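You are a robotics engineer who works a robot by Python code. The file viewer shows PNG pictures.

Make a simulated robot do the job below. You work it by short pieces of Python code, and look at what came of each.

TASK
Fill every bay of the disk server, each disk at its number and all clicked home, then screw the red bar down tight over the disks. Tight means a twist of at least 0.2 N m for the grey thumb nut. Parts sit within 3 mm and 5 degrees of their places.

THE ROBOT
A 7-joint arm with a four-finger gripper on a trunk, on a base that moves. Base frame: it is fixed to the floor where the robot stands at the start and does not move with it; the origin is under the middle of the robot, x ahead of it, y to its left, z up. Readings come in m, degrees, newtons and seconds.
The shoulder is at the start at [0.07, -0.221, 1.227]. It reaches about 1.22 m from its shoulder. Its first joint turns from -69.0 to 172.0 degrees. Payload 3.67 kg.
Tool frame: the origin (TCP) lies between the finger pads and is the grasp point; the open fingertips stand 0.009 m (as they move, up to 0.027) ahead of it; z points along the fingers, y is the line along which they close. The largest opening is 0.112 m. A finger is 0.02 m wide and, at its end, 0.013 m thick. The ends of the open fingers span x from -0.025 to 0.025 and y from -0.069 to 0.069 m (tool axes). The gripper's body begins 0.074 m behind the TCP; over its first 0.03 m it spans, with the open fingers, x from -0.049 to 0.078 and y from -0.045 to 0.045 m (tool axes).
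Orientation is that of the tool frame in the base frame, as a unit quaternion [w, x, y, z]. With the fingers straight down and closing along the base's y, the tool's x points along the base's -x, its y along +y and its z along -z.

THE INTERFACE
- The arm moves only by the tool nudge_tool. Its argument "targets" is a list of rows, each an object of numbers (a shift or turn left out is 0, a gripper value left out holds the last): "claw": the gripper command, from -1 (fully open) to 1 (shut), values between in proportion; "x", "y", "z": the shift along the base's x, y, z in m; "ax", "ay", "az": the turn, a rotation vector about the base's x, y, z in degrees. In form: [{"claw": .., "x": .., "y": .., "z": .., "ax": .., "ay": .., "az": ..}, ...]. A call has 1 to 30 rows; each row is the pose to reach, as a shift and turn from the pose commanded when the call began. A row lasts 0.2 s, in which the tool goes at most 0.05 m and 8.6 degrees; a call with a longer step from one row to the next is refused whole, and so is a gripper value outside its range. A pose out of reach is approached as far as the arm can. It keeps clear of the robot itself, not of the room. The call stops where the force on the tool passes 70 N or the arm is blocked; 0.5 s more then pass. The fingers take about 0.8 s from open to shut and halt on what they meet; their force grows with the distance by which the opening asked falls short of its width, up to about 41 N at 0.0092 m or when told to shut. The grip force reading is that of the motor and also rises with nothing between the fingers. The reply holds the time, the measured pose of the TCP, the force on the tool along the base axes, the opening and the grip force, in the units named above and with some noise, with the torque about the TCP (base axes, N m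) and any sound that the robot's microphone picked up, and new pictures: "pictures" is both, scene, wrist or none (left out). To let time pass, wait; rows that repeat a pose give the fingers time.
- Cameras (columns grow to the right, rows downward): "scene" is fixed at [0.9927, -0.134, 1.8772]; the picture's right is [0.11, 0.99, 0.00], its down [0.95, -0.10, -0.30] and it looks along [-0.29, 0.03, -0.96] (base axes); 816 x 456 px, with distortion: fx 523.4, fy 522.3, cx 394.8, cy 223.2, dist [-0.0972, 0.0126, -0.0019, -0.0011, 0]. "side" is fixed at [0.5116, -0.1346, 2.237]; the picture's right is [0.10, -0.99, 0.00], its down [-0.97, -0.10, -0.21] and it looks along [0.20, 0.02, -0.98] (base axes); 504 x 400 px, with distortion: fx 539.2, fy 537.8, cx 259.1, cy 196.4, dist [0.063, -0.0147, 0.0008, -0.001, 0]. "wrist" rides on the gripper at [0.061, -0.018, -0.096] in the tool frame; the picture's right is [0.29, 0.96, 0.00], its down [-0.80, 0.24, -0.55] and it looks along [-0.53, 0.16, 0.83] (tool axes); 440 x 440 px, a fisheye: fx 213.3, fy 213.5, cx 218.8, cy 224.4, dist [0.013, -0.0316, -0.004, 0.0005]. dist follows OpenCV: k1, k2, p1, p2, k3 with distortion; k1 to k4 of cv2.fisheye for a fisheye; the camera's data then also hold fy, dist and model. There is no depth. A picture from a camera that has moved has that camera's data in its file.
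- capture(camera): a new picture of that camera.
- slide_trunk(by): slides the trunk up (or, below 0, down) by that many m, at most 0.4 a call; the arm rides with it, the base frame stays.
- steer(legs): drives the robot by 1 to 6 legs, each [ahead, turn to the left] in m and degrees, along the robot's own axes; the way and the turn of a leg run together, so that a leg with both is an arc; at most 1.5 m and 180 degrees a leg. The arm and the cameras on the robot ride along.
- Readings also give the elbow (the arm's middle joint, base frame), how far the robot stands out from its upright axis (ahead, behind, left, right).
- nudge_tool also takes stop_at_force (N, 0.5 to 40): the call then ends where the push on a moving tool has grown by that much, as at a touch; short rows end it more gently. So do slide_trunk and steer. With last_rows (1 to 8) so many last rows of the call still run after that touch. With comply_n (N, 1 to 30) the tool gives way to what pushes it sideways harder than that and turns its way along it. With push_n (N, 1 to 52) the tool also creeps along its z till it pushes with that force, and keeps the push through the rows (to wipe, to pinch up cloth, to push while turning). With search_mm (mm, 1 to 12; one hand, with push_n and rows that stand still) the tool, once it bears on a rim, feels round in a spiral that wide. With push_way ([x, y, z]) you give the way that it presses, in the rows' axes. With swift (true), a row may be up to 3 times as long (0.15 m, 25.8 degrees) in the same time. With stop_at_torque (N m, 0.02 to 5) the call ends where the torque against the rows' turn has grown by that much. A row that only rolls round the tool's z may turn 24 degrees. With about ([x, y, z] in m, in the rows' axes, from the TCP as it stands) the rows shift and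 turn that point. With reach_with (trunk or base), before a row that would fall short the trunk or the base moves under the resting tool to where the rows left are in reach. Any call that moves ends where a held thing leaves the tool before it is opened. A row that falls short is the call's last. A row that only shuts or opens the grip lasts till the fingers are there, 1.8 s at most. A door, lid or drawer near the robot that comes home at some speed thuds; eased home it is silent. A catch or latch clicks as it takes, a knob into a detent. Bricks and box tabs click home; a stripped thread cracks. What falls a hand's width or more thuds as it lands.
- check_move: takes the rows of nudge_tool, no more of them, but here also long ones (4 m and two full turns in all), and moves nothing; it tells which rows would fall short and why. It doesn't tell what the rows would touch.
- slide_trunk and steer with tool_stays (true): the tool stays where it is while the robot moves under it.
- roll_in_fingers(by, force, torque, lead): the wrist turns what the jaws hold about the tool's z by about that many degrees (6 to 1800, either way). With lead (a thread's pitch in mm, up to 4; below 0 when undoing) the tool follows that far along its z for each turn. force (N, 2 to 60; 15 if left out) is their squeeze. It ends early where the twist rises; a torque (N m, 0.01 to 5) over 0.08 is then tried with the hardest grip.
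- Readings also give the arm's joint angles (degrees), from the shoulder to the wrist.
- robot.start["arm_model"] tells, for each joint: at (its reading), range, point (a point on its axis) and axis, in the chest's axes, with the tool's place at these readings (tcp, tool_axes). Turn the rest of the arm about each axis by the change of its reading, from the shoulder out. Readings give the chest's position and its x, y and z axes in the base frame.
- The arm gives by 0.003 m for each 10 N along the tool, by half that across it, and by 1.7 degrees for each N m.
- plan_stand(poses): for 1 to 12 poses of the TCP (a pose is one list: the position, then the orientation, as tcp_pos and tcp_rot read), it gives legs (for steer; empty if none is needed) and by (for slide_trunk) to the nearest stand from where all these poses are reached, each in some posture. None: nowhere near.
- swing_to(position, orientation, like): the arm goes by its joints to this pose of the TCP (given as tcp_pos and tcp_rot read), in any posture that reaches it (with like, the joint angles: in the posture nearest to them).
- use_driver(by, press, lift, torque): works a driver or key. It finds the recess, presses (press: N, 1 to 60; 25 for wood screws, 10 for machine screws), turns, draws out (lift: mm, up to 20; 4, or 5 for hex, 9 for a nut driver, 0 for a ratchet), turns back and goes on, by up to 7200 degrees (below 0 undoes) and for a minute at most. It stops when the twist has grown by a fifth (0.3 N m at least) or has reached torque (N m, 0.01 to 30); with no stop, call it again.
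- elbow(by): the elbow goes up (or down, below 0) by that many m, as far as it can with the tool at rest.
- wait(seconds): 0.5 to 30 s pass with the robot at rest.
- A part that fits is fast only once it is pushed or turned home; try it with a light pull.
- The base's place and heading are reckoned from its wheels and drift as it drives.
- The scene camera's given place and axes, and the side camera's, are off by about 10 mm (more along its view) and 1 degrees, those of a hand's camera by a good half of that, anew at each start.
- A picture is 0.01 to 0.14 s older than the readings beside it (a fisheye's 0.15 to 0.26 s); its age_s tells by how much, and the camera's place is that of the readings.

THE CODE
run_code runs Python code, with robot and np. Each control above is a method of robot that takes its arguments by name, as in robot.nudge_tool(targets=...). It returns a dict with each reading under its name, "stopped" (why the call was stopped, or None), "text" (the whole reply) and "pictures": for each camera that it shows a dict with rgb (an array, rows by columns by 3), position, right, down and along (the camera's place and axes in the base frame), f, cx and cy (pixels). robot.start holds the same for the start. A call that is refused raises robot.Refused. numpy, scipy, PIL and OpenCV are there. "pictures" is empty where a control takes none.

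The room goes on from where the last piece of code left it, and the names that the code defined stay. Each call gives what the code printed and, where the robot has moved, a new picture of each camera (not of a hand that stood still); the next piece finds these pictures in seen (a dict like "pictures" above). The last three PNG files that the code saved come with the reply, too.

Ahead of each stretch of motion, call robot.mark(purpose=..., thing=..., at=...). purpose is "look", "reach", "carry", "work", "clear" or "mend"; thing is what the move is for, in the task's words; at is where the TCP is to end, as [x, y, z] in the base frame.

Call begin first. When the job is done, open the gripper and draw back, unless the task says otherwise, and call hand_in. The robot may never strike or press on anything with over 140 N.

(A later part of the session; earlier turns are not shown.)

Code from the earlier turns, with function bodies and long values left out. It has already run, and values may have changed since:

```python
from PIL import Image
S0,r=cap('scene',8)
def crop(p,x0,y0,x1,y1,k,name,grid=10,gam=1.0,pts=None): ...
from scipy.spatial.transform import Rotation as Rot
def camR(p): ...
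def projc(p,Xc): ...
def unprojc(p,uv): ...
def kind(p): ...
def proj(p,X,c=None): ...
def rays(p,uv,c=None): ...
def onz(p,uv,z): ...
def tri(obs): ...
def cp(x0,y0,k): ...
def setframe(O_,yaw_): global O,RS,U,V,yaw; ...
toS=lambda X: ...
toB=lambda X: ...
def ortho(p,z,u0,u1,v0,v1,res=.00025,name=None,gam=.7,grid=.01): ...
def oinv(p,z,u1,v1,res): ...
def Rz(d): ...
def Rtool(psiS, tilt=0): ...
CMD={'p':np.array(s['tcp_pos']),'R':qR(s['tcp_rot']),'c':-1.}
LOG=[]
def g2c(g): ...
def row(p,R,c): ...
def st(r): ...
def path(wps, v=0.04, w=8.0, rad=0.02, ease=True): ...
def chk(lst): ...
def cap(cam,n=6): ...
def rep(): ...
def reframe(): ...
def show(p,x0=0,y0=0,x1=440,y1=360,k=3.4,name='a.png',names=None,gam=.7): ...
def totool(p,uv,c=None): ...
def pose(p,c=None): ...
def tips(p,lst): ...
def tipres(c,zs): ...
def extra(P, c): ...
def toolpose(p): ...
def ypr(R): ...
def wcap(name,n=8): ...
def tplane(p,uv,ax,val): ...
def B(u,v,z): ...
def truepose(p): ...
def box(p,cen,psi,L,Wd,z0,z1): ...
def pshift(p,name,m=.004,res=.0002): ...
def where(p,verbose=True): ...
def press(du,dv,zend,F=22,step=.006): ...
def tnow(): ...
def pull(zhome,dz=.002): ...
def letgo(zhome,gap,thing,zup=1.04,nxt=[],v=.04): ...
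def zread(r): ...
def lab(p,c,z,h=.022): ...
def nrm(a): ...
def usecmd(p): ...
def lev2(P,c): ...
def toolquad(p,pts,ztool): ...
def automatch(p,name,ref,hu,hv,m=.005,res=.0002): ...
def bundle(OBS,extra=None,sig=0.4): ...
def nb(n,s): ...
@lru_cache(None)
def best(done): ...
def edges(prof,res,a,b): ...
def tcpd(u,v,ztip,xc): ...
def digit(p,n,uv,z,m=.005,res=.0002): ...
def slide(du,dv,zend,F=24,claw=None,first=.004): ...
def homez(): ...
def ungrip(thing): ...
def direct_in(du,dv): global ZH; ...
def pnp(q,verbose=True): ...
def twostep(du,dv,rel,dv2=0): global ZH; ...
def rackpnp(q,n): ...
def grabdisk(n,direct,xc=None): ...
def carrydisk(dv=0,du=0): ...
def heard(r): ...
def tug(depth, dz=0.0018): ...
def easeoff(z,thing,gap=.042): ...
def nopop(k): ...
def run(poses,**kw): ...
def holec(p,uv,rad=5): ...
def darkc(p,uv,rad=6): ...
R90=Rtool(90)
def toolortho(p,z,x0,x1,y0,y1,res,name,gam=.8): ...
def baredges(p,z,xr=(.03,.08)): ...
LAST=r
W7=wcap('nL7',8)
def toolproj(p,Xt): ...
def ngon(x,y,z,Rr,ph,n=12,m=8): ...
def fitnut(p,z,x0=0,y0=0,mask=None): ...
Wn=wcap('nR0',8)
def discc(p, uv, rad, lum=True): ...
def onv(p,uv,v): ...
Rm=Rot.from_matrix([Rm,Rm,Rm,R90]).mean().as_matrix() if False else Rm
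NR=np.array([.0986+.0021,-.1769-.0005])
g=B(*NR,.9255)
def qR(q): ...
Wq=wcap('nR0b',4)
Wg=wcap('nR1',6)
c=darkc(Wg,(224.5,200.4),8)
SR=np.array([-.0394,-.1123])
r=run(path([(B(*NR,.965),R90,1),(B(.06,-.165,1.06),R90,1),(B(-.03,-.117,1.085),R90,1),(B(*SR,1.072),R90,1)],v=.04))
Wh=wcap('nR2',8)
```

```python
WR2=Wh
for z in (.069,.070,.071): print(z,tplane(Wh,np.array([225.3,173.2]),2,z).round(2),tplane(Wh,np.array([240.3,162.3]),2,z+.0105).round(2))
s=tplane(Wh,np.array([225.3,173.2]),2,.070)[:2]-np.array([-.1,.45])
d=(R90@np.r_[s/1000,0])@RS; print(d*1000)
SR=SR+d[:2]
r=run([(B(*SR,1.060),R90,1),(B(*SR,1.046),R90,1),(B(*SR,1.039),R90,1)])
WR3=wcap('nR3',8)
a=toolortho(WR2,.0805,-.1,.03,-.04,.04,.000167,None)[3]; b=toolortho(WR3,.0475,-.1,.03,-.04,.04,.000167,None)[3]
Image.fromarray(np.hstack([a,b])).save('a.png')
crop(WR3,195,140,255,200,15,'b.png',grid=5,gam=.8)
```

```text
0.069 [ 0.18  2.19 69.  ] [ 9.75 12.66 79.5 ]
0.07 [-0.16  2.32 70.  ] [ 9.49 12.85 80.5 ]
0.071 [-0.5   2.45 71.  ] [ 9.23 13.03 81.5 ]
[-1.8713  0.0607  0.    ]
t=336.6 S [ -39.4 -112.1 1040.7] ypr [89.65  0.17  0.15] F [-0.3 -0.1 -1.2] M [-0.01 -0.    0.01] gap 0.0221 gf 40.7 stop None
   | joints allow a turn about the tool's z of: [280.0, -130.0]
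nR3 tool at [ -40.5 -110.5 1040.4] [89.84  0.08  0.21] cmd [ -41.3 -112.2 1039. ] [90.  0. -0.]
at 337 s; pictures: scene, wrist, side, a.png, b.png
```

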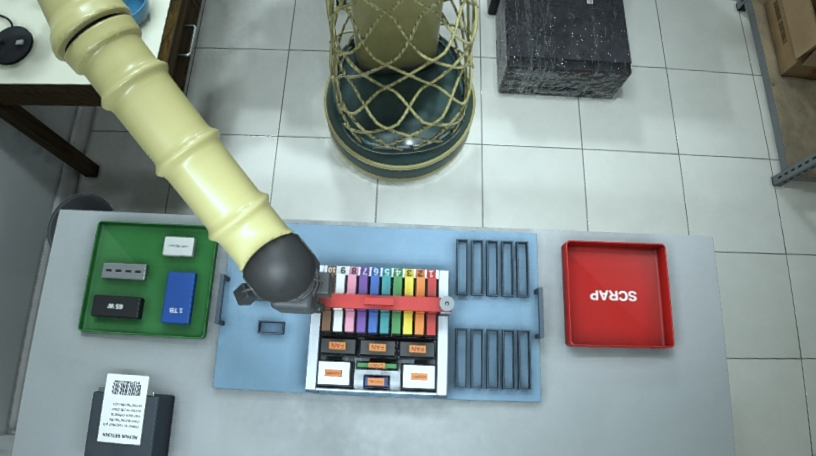

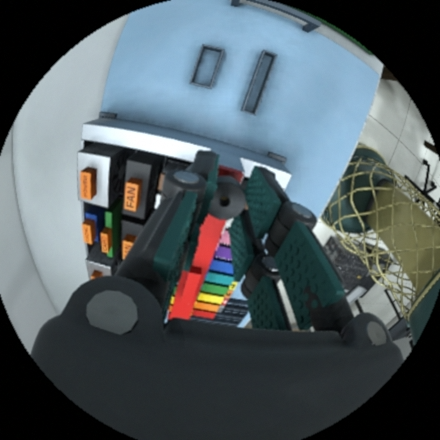

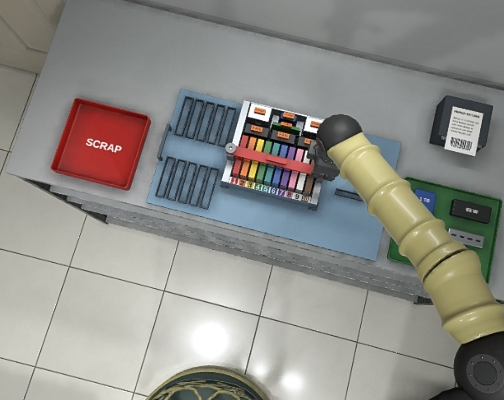

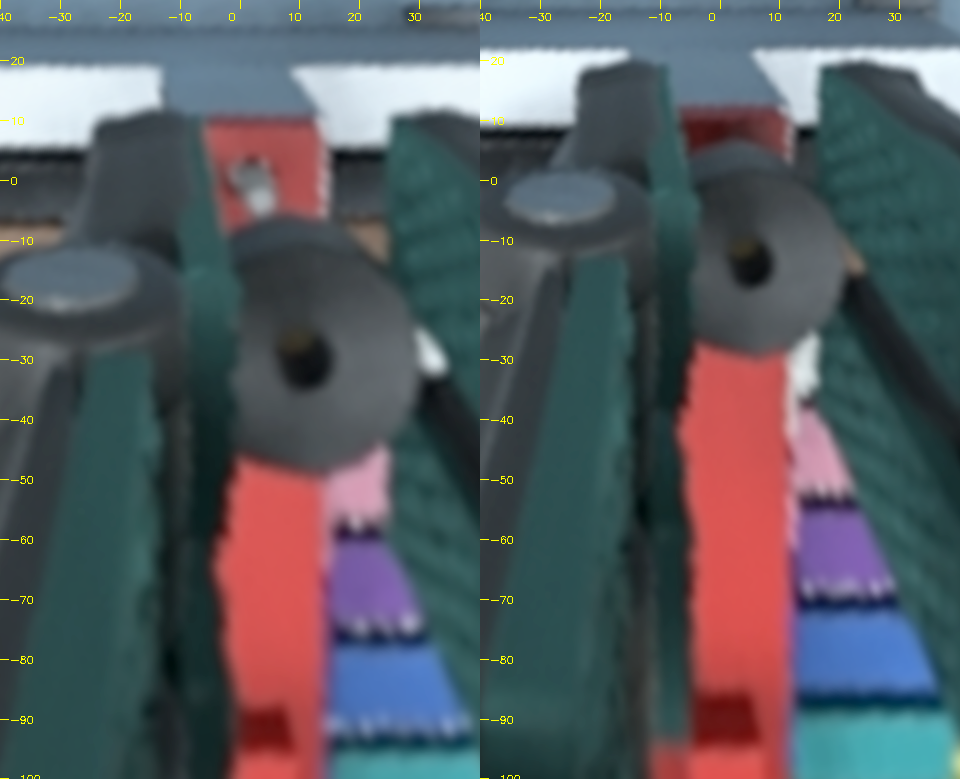

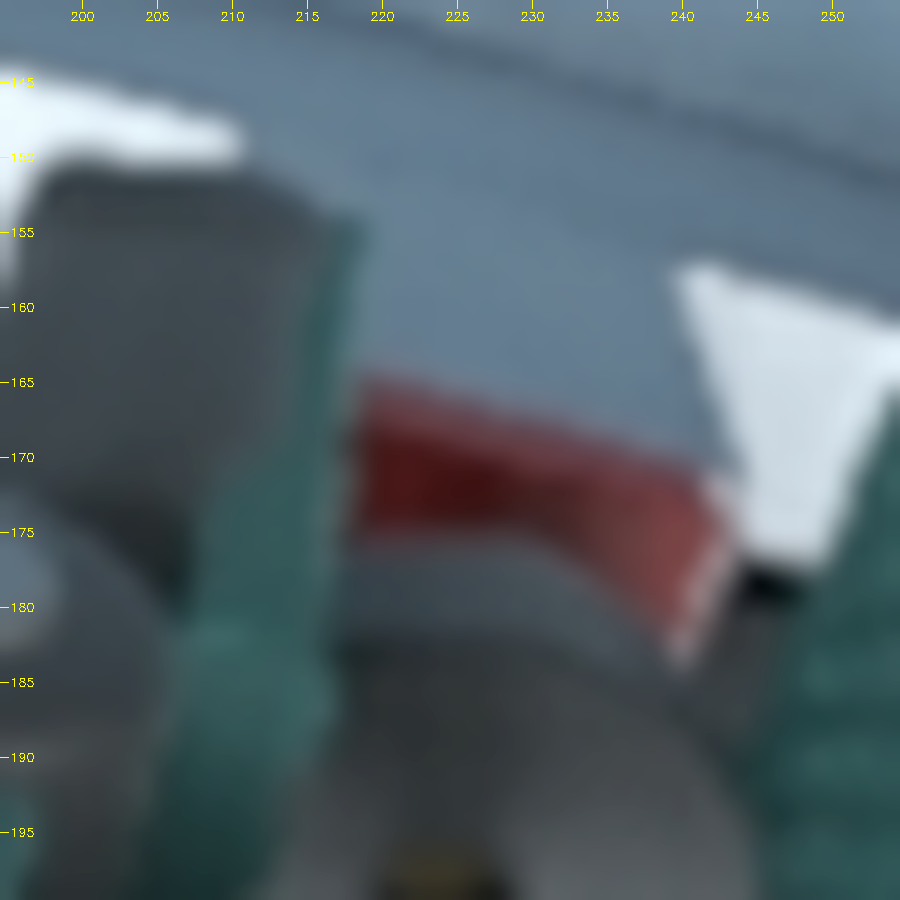

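```python
r=run([(B(*SR,z),R90,1) for z in np.arange(1.037,1.0209,-.002)],stop_at_force=4); print(r['text'])
WR4=wcap('nR4',8)
b=toolortho(WR4,.039,-.1,.03,-.04,.04,.000167,'a.png')
```

```text
t=338.3 S [ -40.2 -113.6 1030.7] ypr [89.82  0.08 -0.09] F [-0.6 -0.1 -0.5] M [-0.08  0.07  0.01] gap 0.0218 gf 41.2 stop stopped in row 6: the force on the tool changed by as much as was asked; the commanded pose now lies on the row's line, as far along as the tool got
   | joints allow a turn about the tool's z of: [280.0, -130.0]
   | stopped in row 6: the force on the tool changed by as much as was asked; the commanded pose now lies on the row's line, as far along as the tool got
clock: 338.3
tcp_pos: [0.8496, -0.2584, 1.0307]
tcp_rot: [-0.001, -0.652, 0.758, 0.0]
force: [-0.6, 0.0, -0.5]
moment: [-0.07, 0.08, 0.01]
finger_gap: 0.0218
gripper_force: 41.2
joint angles: [122.0, 31.8, 39.2, 85.9, -57.2, -63.6, -47.5]
elbow: [0.4703, -0.4771, 1.4503]
joints allow a turn about the tool's z of: [280.0, -130.0]
trunk travel left (down, up): [-0.68, 0.16]
robot x, y, heading: [0.0004, -0.003, 0.0]
stands out: [0.917, 0.28, 0.3, 0.575]
chest position: [0.0007, -0.0012, 1.2334]
chest axes: [[1.0, -0.0001, -0.0003], [0.0001, 1.0, 0.0006], [0.0003, -0.0006, 1.0]]
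stopped in row 6: the force on the tool changed by as much as was asked; the commanded pose now lies on the row's line, as far along as the tool got
nR4 tool at [ -41.5 -110.9 1031.3] [89.86  0.18 -0.11] cmd [ -41.3 -112.2 1030.7] [90.  0. -0.]
at 338 s; pictures: scene, wrist, side, a.png
```

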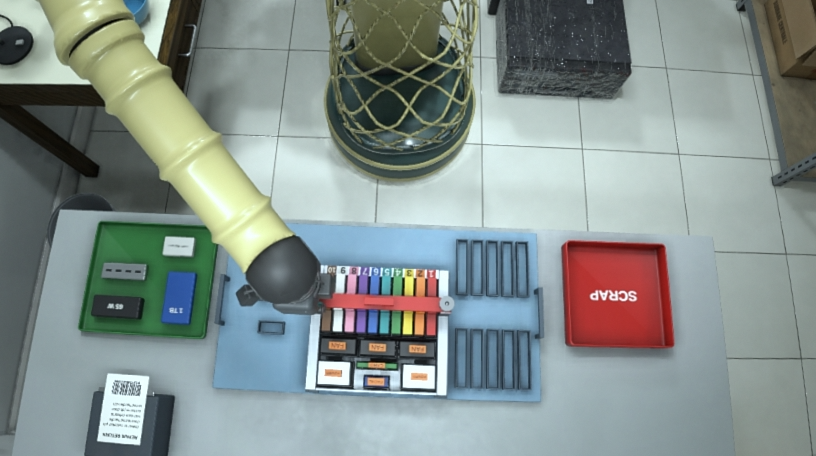

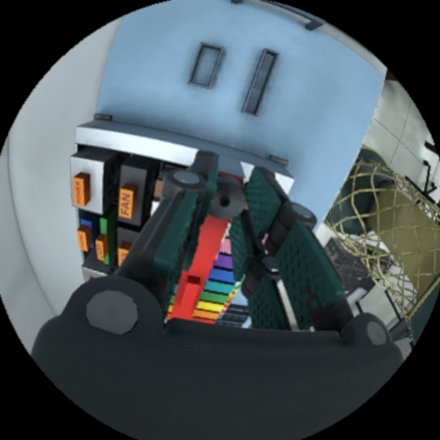

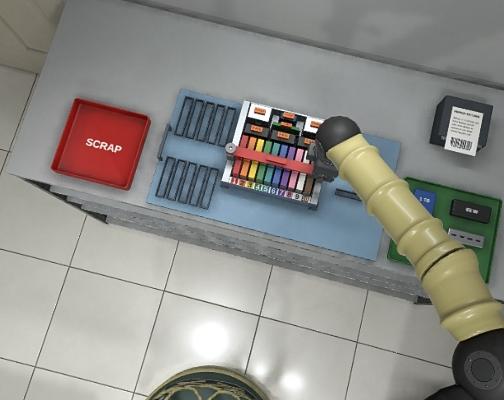

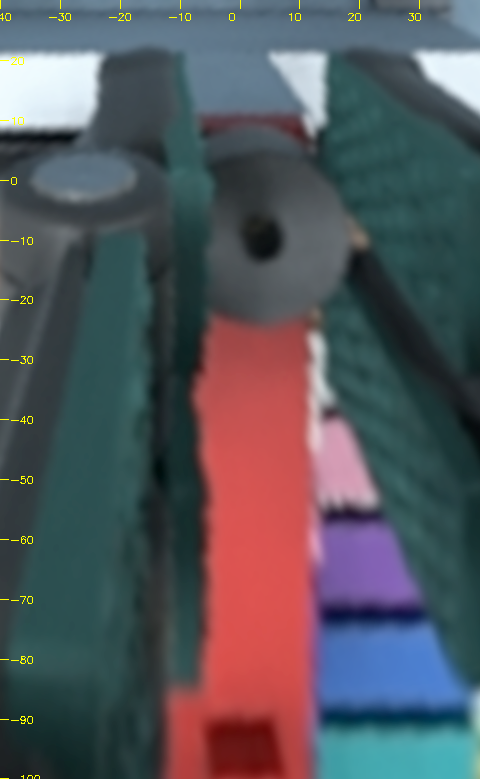

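```python
robot.mark(purpose='work',thing='right thumb nut',at=B(*SR,1.025).tolist())
r=robot.roll_in_fingers(by=1800,lead=1.0,torque=0.3); LOG.append(r); LAST=r; print(r['text']); st(r)
WR5=wcap('nR5',8)
crop(WR5,0,0,440,440,2,'c.png',grid=20,gam=.7)
crop(WR5,175,130,275,230,9,'a.png',grid=10,gam=.6)
print(fitnut(WR5,.0205,-1,.3))
Image.fromarray(np.hstack([toolortho(p,.0205,-.008,.008,-.008,.008,.00004,None,gam=.6)[3] for p in (W7,WR5)])).save('b.png')
```

```text
clock: 396.5
tcp_pos: [0.8509, -0.2575, 1.0277]
tcp_rot: [-0.004, 1.0, -0.001, 0.004]
force: [0.0, 0.3, -0.5]
mean force: [-0.2, 0.14, 0.01]
moment: [0.02, 0.01, 0.0]
finger_gap: 0.0329
gripper_force: 0.2
joint angles: [128.1, -16.6, -24.7, 86.6, 38.8, -52.6, 150.9]
elbow: [0.4854, -0.0872, 1.5145]
trunk travel left (down, up): [-0.681, 0.159]
robot x, y, heading: [0.0004, -0.0031, 0.0]
stands out: [0.936, 0.28, 0.3, 0.324]
chest position: [-0.0003, -0.0008, 1.2311]
chest axes: [[1.0, 0.0, -0.0002], [0.0, 1.0, 0.0005], [0.0002, -0.0005, 1.0]]
fingers rolled: 1160.0
strokes: 7
t=396.5 S [ -39.  -112.5 1027.7] ypr [-171.7    -0.39    0.52] F [-0.   0.3 -0.5] M [0.02 0.01 0.  ] gap 0.0329 gf 0.2 stop None
   | mean force: [-0.2, 0.14, 0.01]
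   | fingers rolled: 1160.0
   | strokes: 7
nR5 tool at [ -40.  -112.  1029.3] [-171.61   -0.52    0.68] cmd [ -41.3 -112.2 1030.7] [90.  0. -0.]
(array([-0.295 ,  1.0419, 13.0116,  0.4116]), np.float64(-6.377606345390396))
at 396 s; pictures: scene, wrist, side, c.png, a.png, b.png
```

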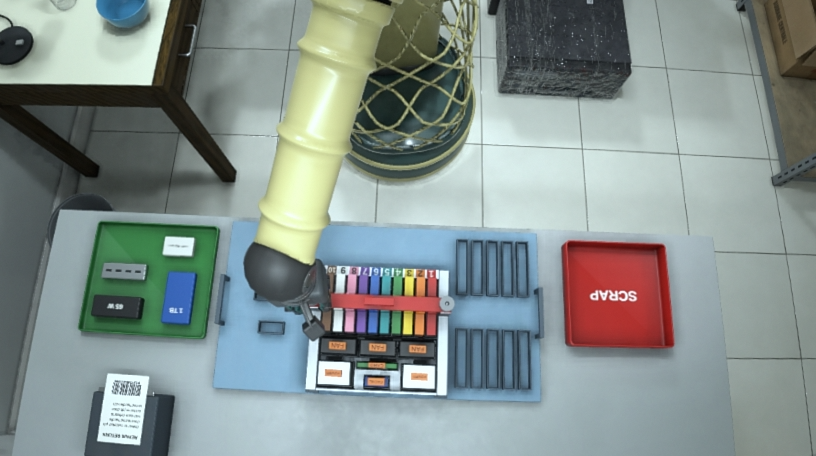

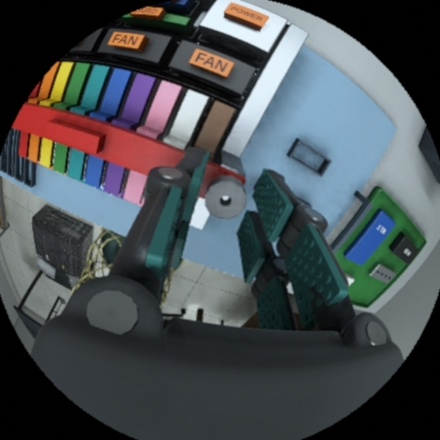

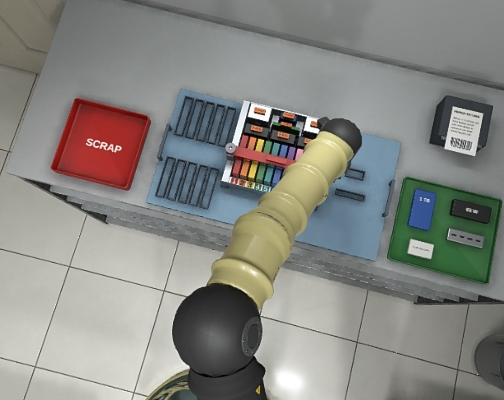

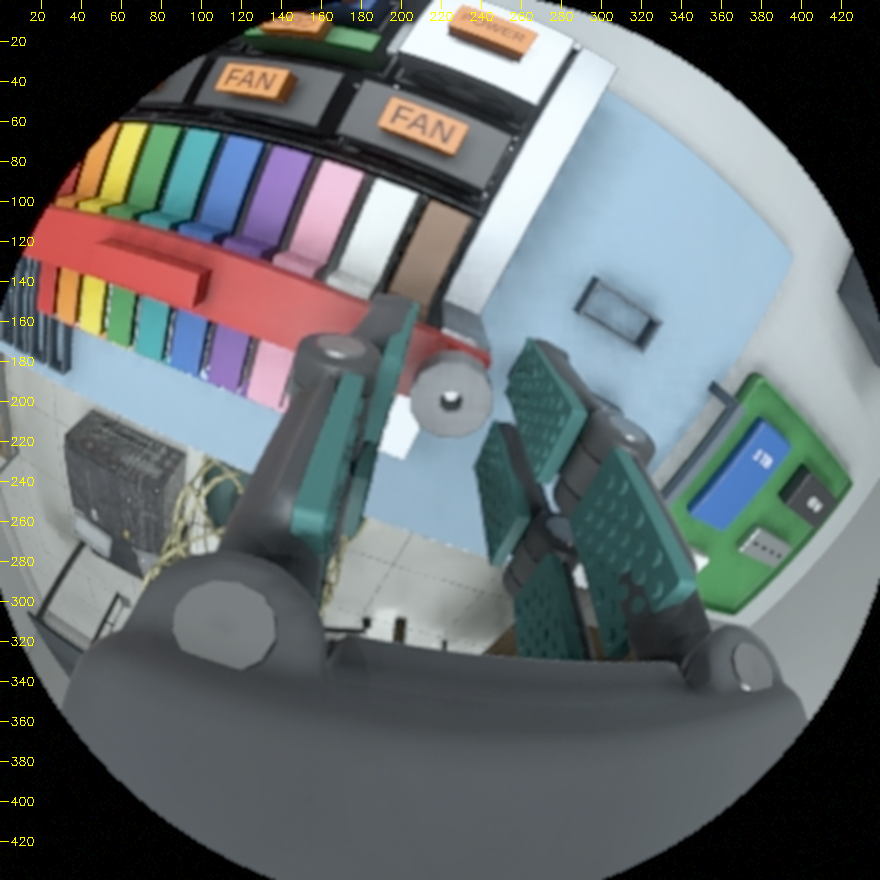

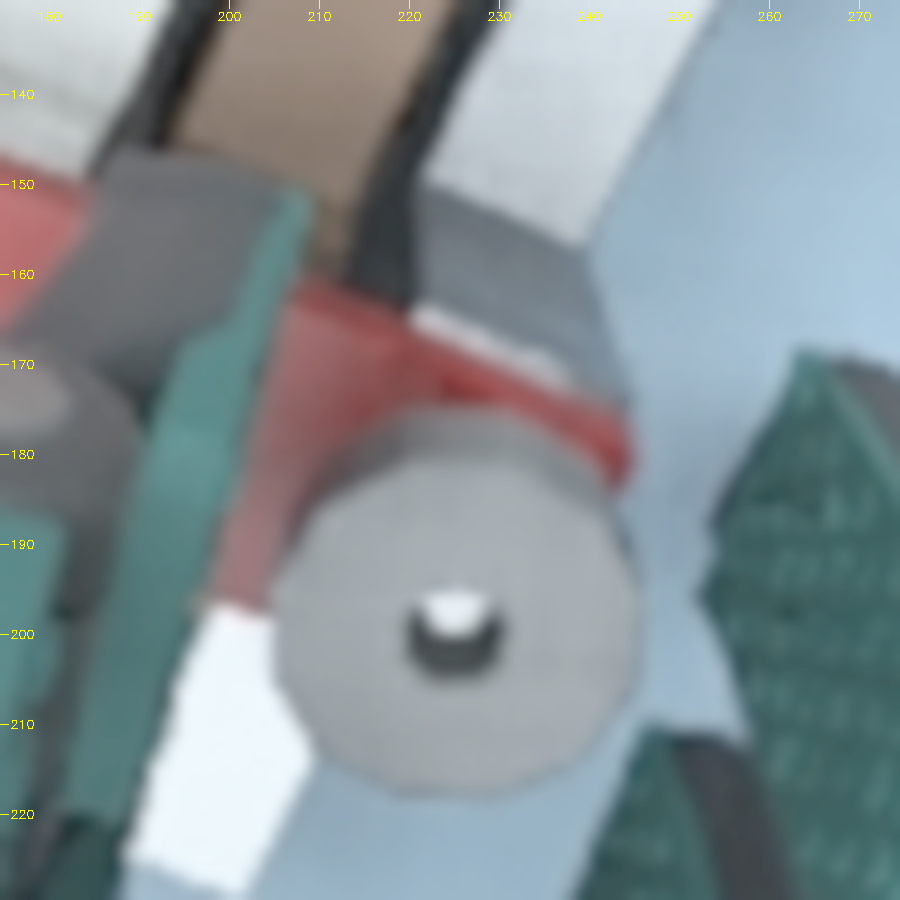

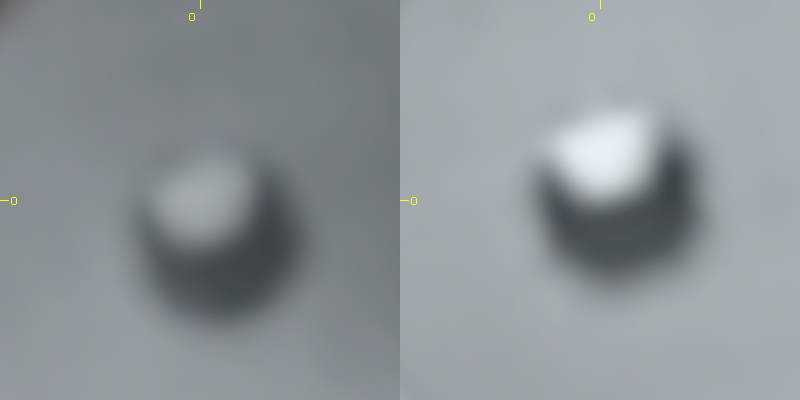

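```python
r=robot.roll_in_fingers(by=900,lead=1.0,torque=0.3); LOG.append(r); LAST=r; print(r['text']); st(r)
WR6=wcap('nR6',8)
crop(WR6,0,0,440,440,2,'c.png',grid=20,gam=.7)
crop(WR6,175,130,275,230,9,'a.png',grid=10,gam=.6)
print(fitnut(WR6,.0205,-1,.3))
Image.fromarray(np.hstack([toolortho(p,.0205,-.008,.008,-.008,.008,.00004,None,gam=.6)[3] for p in (W7,WR5,WR6)])).save('b.png')
```

```text
clock: 429.1
tcp_pos: [0.8514, -0.2582, 1.0242]
tcp_rot: [-0.004, 0.643, 0.766, 0.008]
force: [-0.8, -0.3, 0.7]
mean force: [-0.33, 0.36, 0.18]
moment: [0.01, 0.01, -0.01]
finger_gap: 0.0329
gripper_force: 0.1
joint angles: [132.3, 3.2, -0.8, 86.2, -0.8, -45.9, 77.7]
elbow: [0.477, -0.2497, 1.555]
trunk travel left (down, up): [-0.679, 0.161]
robot x, y, heading: [0.0004, -0.0031, 0.0]
stands out: [0.906, 0.28, 0.3, 0.311]
chest position: [-0.0008, -0.0002, 1.2319]
chest axes: [[1.0, 0.0, -0.0002], [0.0, 1.0, 0.0003], [0.0002, -0.0003, 1.0]]
fingers rolled: 292.0
strokes: 4
stopped: the twist at the wrist rose to the torque asked for
t=429.1 S [ -38.4 -113.2 1024.2] ypr [-71.61  -0.09   1.02] F [-0.7 -0.4  0.7] M [ 0.01  0.01 -0.01] gap 0.0329 gf 0.1 stop the twist at the wrist rose to the torque asked for
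   | mean force: [-0.33, 0.36, 0.18]
   | fingers rolled: 292.0
   | strokes: 4
   | stopped: the twist at the wrist rose to the torque asked for
nR6 tool at [ -39.2 -112.8 1025.4] [-71.61  -0.04   0.93] cmd [ -41.3 -112.2 1030.7] [90.  0. -0.]
(array([-0.8254,  0.5323, 13.2756, 14.1102]), np.float64(-6.43521771021242))
at 429 s; pictures: scene, wrist, side, c.png, a.png, b.png
```

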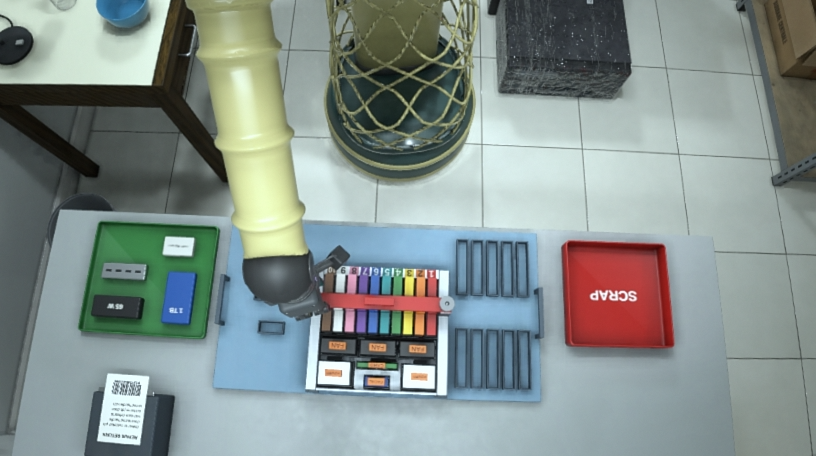

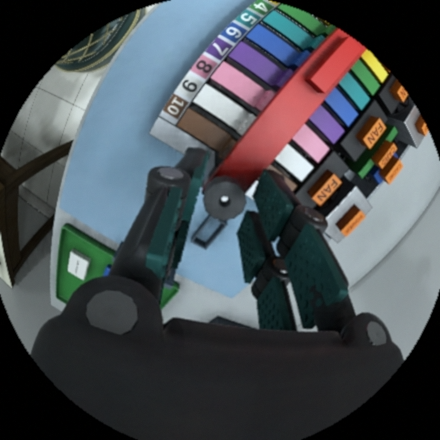

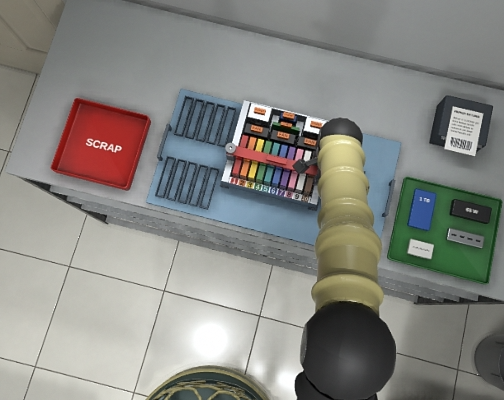

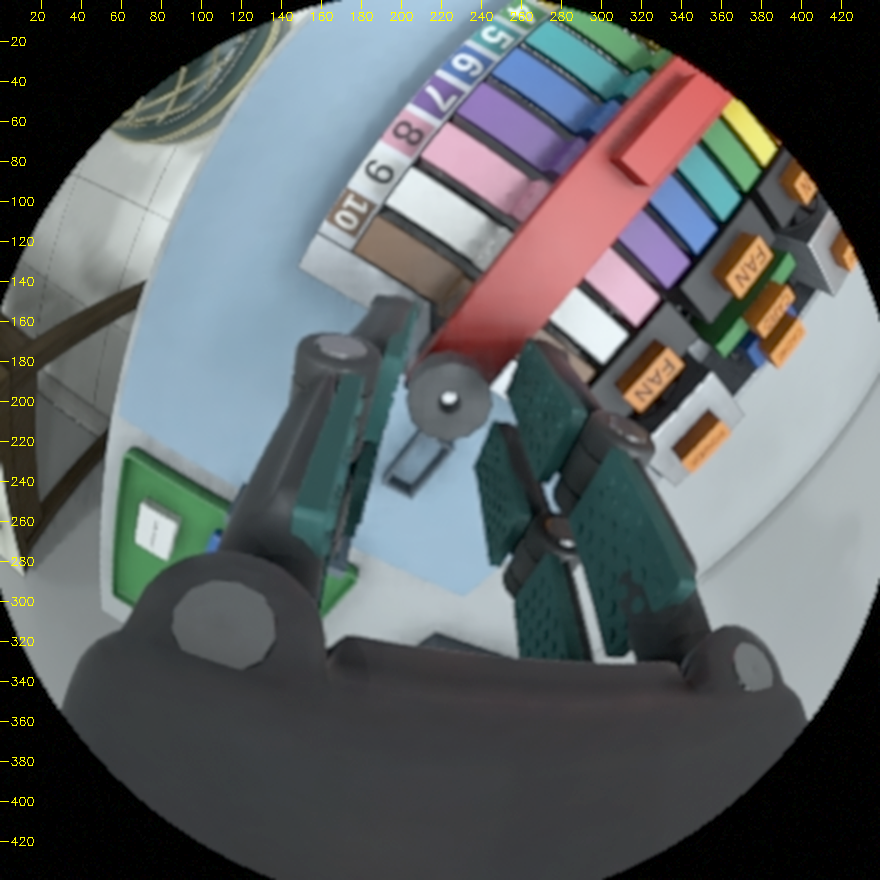

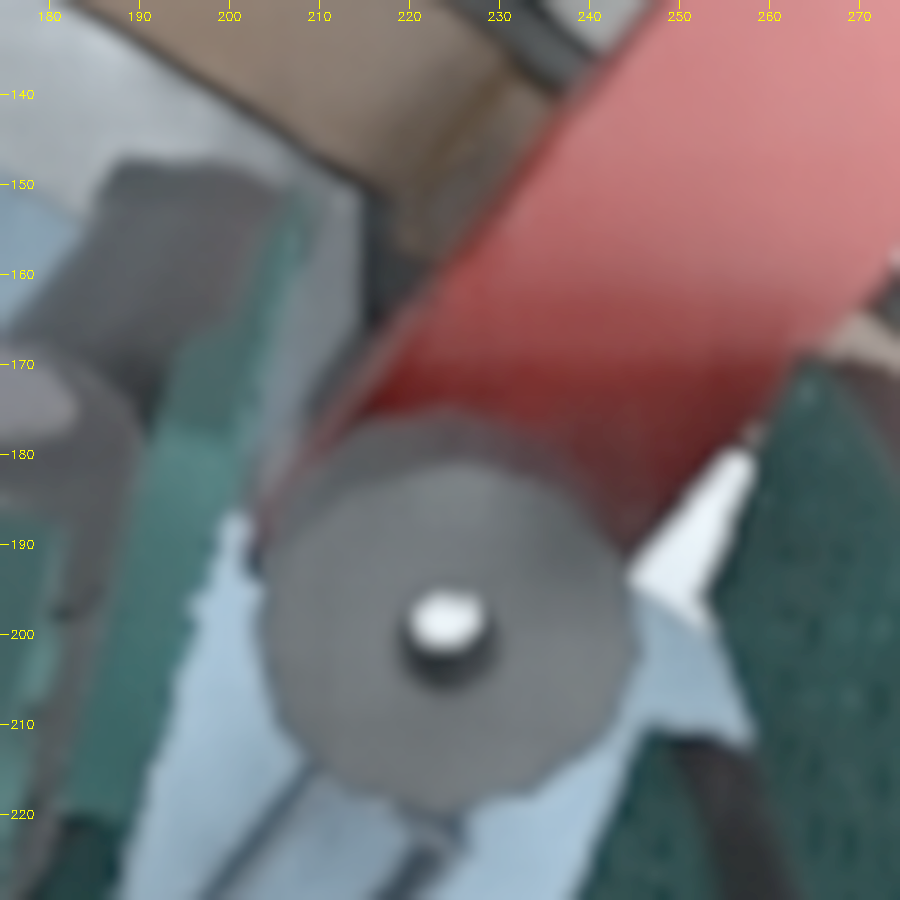

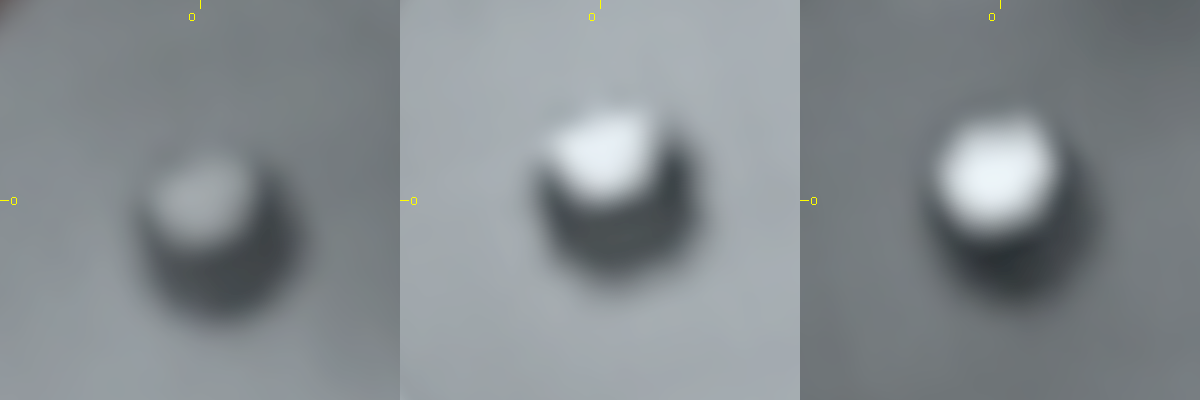

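```python
Rc=qR(LAST['tcp_rot']); CMD.update(p=B(-.039,-.1128,1.0245),R=Rc,c=g2c(.033))
t=B(-.18,-.20,1.15)
print(chk([(B(-.039,-.1128,1.07),Rc),(t,Rc)]))
robot.mark(purpose='clear',thing='right thumb nut',at=t.tolist())
r=run([(B(-.039,-.1128,1.036),Rc,g2c(.036))]+path([(B(-.039,-.1128,1.085),Rc,g2c(.045)),(t,Rc,-1)],v=.038)[1:]); print(heard(r))
Sc,_=cap('scene',12); Sd,_=cap('side',12); We=wcap('end',6)
crop(Sc,290,250,470,405,6,'a.png',grid=0,gam=.85)
crop(Sd,210,90,350,220,7,'b.png',grid=0,gam=.85)
crop(We,0,0,440,440,2,'c.png',grid=0,gam=.7)
import collections
print(collections.Counter(h for q in LOG for h in heard(q)))
```

```text
every row is in reach
t=431.2 S [-181.3 -198.2 1150.4] ypr [-71.45  -0.03   0.92] F [-0.   0.7  0.3] M [-0.01  0.02 -0.03] gap 0.112 gf 0.1 stop None
   | joints allow a turn about the tool's z of: [100.0, -290.0]
[]
end tool at [-182.5 -199.4 1151.1] [-71.51  -0.08   0.83] cmd [-180. -200. 1150.] [-71.61  -0.09   1.02]
Counter({'heard: snap': 21, 'heard: pop': 4})
at 431 s; pictures: scene, wrist, side, a.png, b.png, c.png
```

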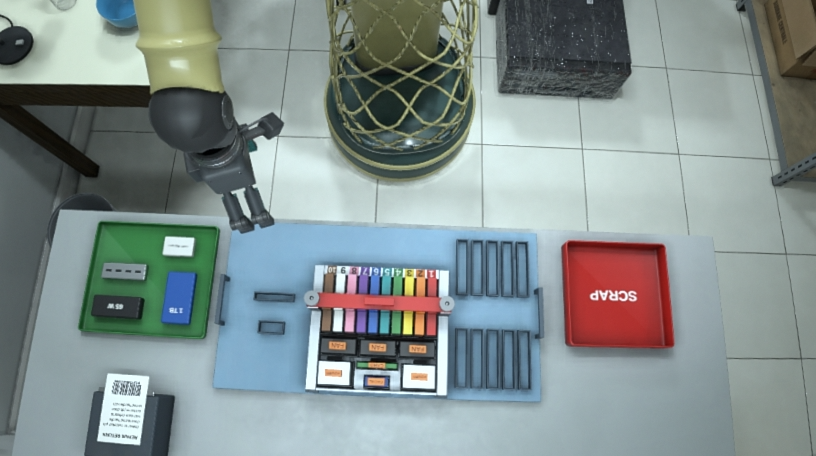

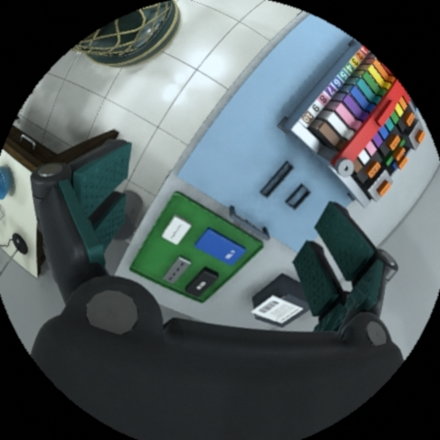

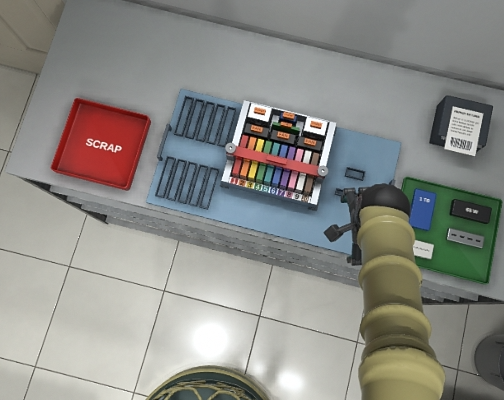

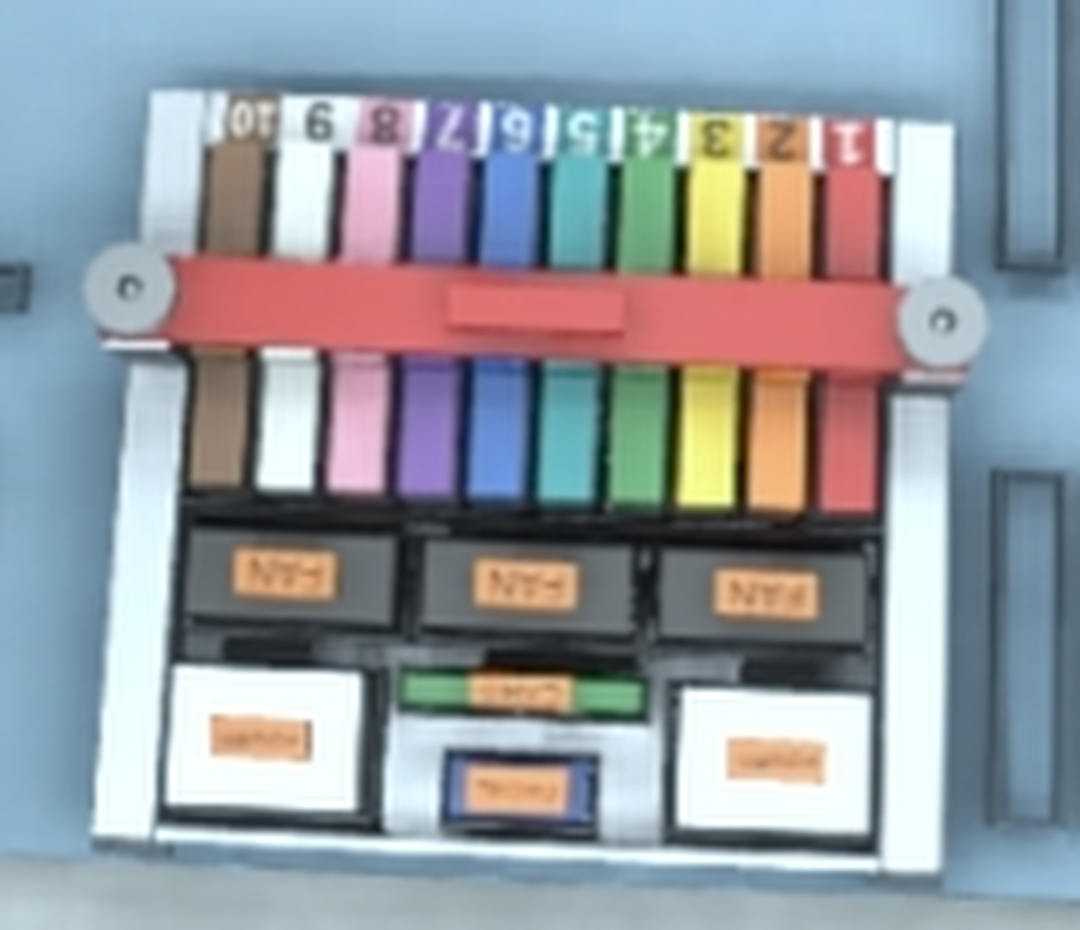

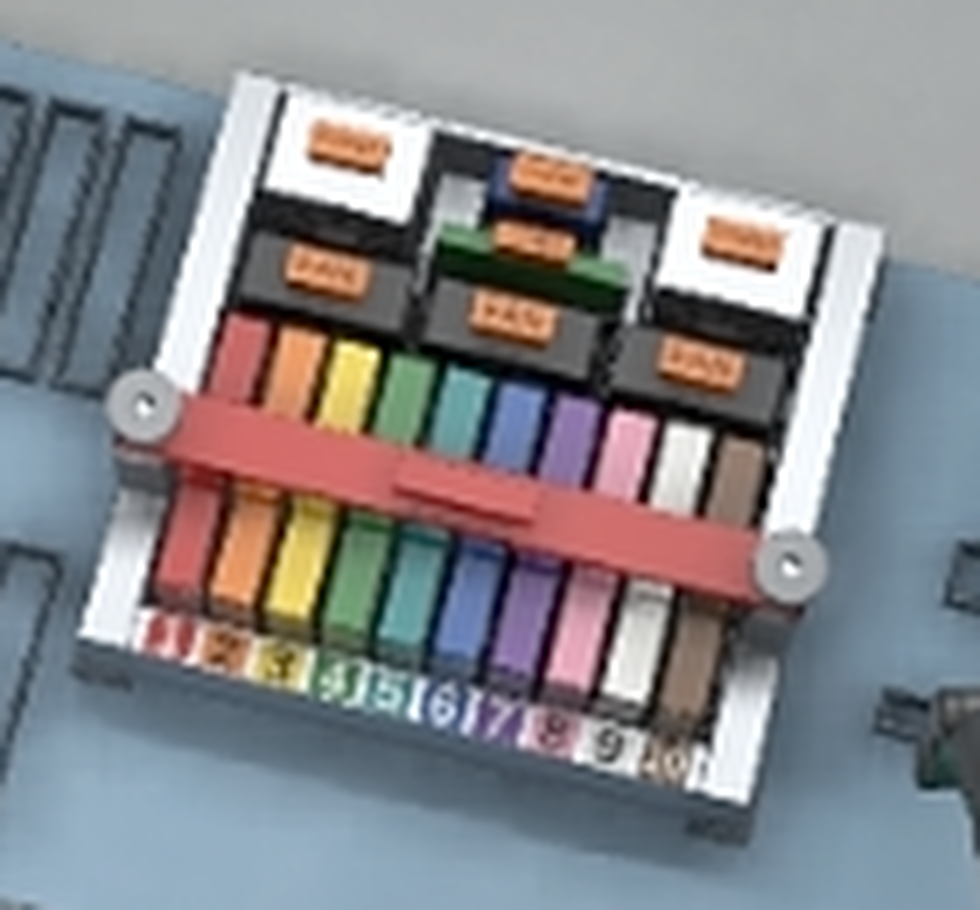

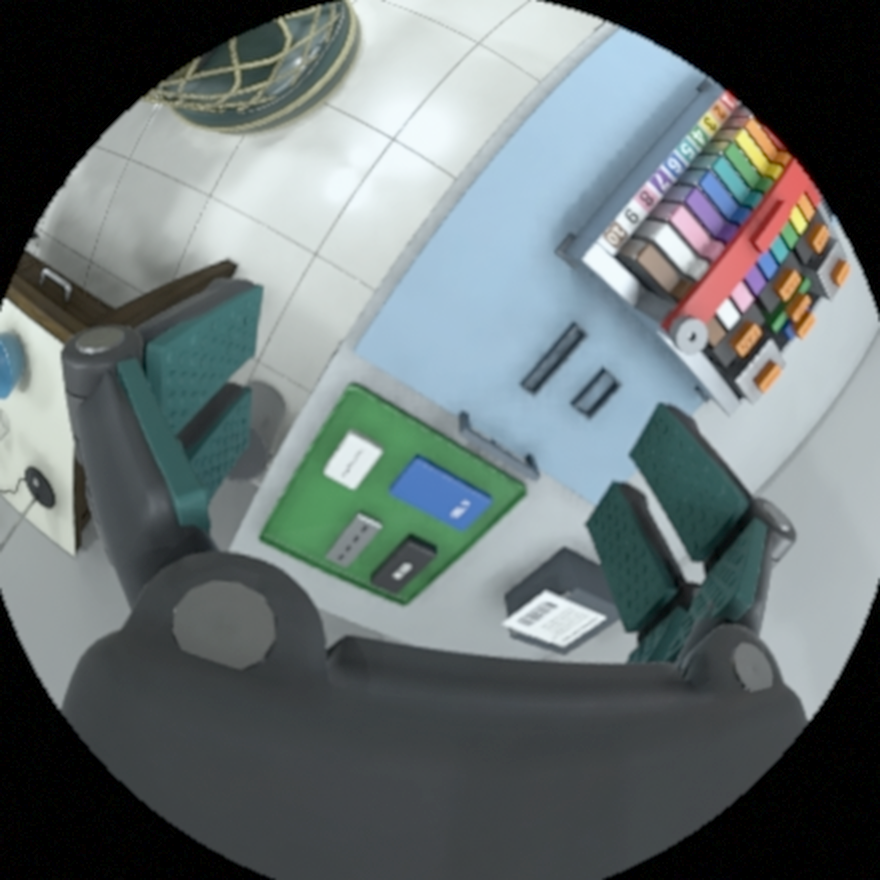

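```python
for a0,b0 in [((446.5,303),(230.2,147.4)),((311.3,297.6),(322.5,170.2))]:
    a=discc(Sc,a0,7.4); b=discc(Sd,b0,5.2); X,res=tri([(Sc,a[:2]),(Sd,b[:2])]); print((toS(X)*1000).round(1),res.round(2))
Image.fromarray(np.vstack([S0['rgb'][190:],Sc['rgb'][190:]])).resize((1224,798),Image.LANCZOS).save('a.png')
```

```text
[ -39.7  113.7 1005.9] [ 0. -0.  0.  0.]
[ -40.  -111.9 1005.2] [-0.08  0.01 -0.11  0.  ]
at 431 s; pictures: a.png
```

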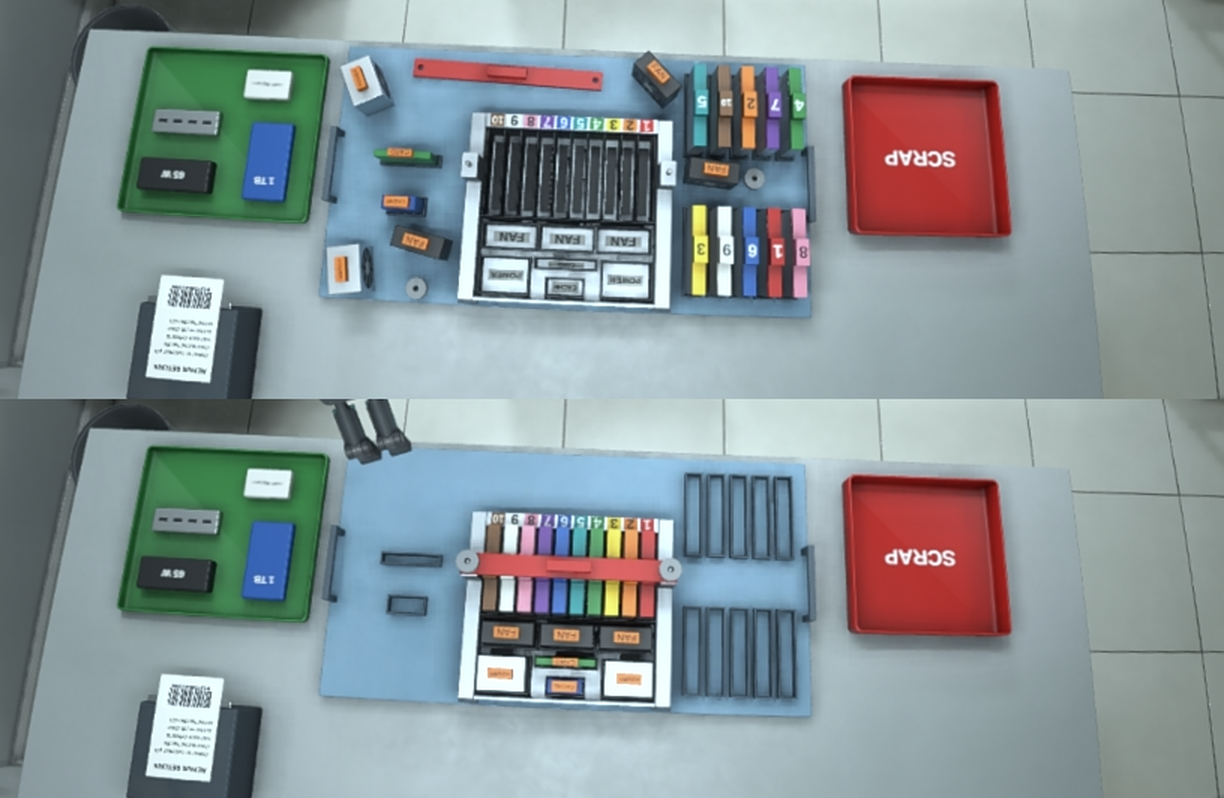

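Request:
hand_in()

```text
Handed in.
```

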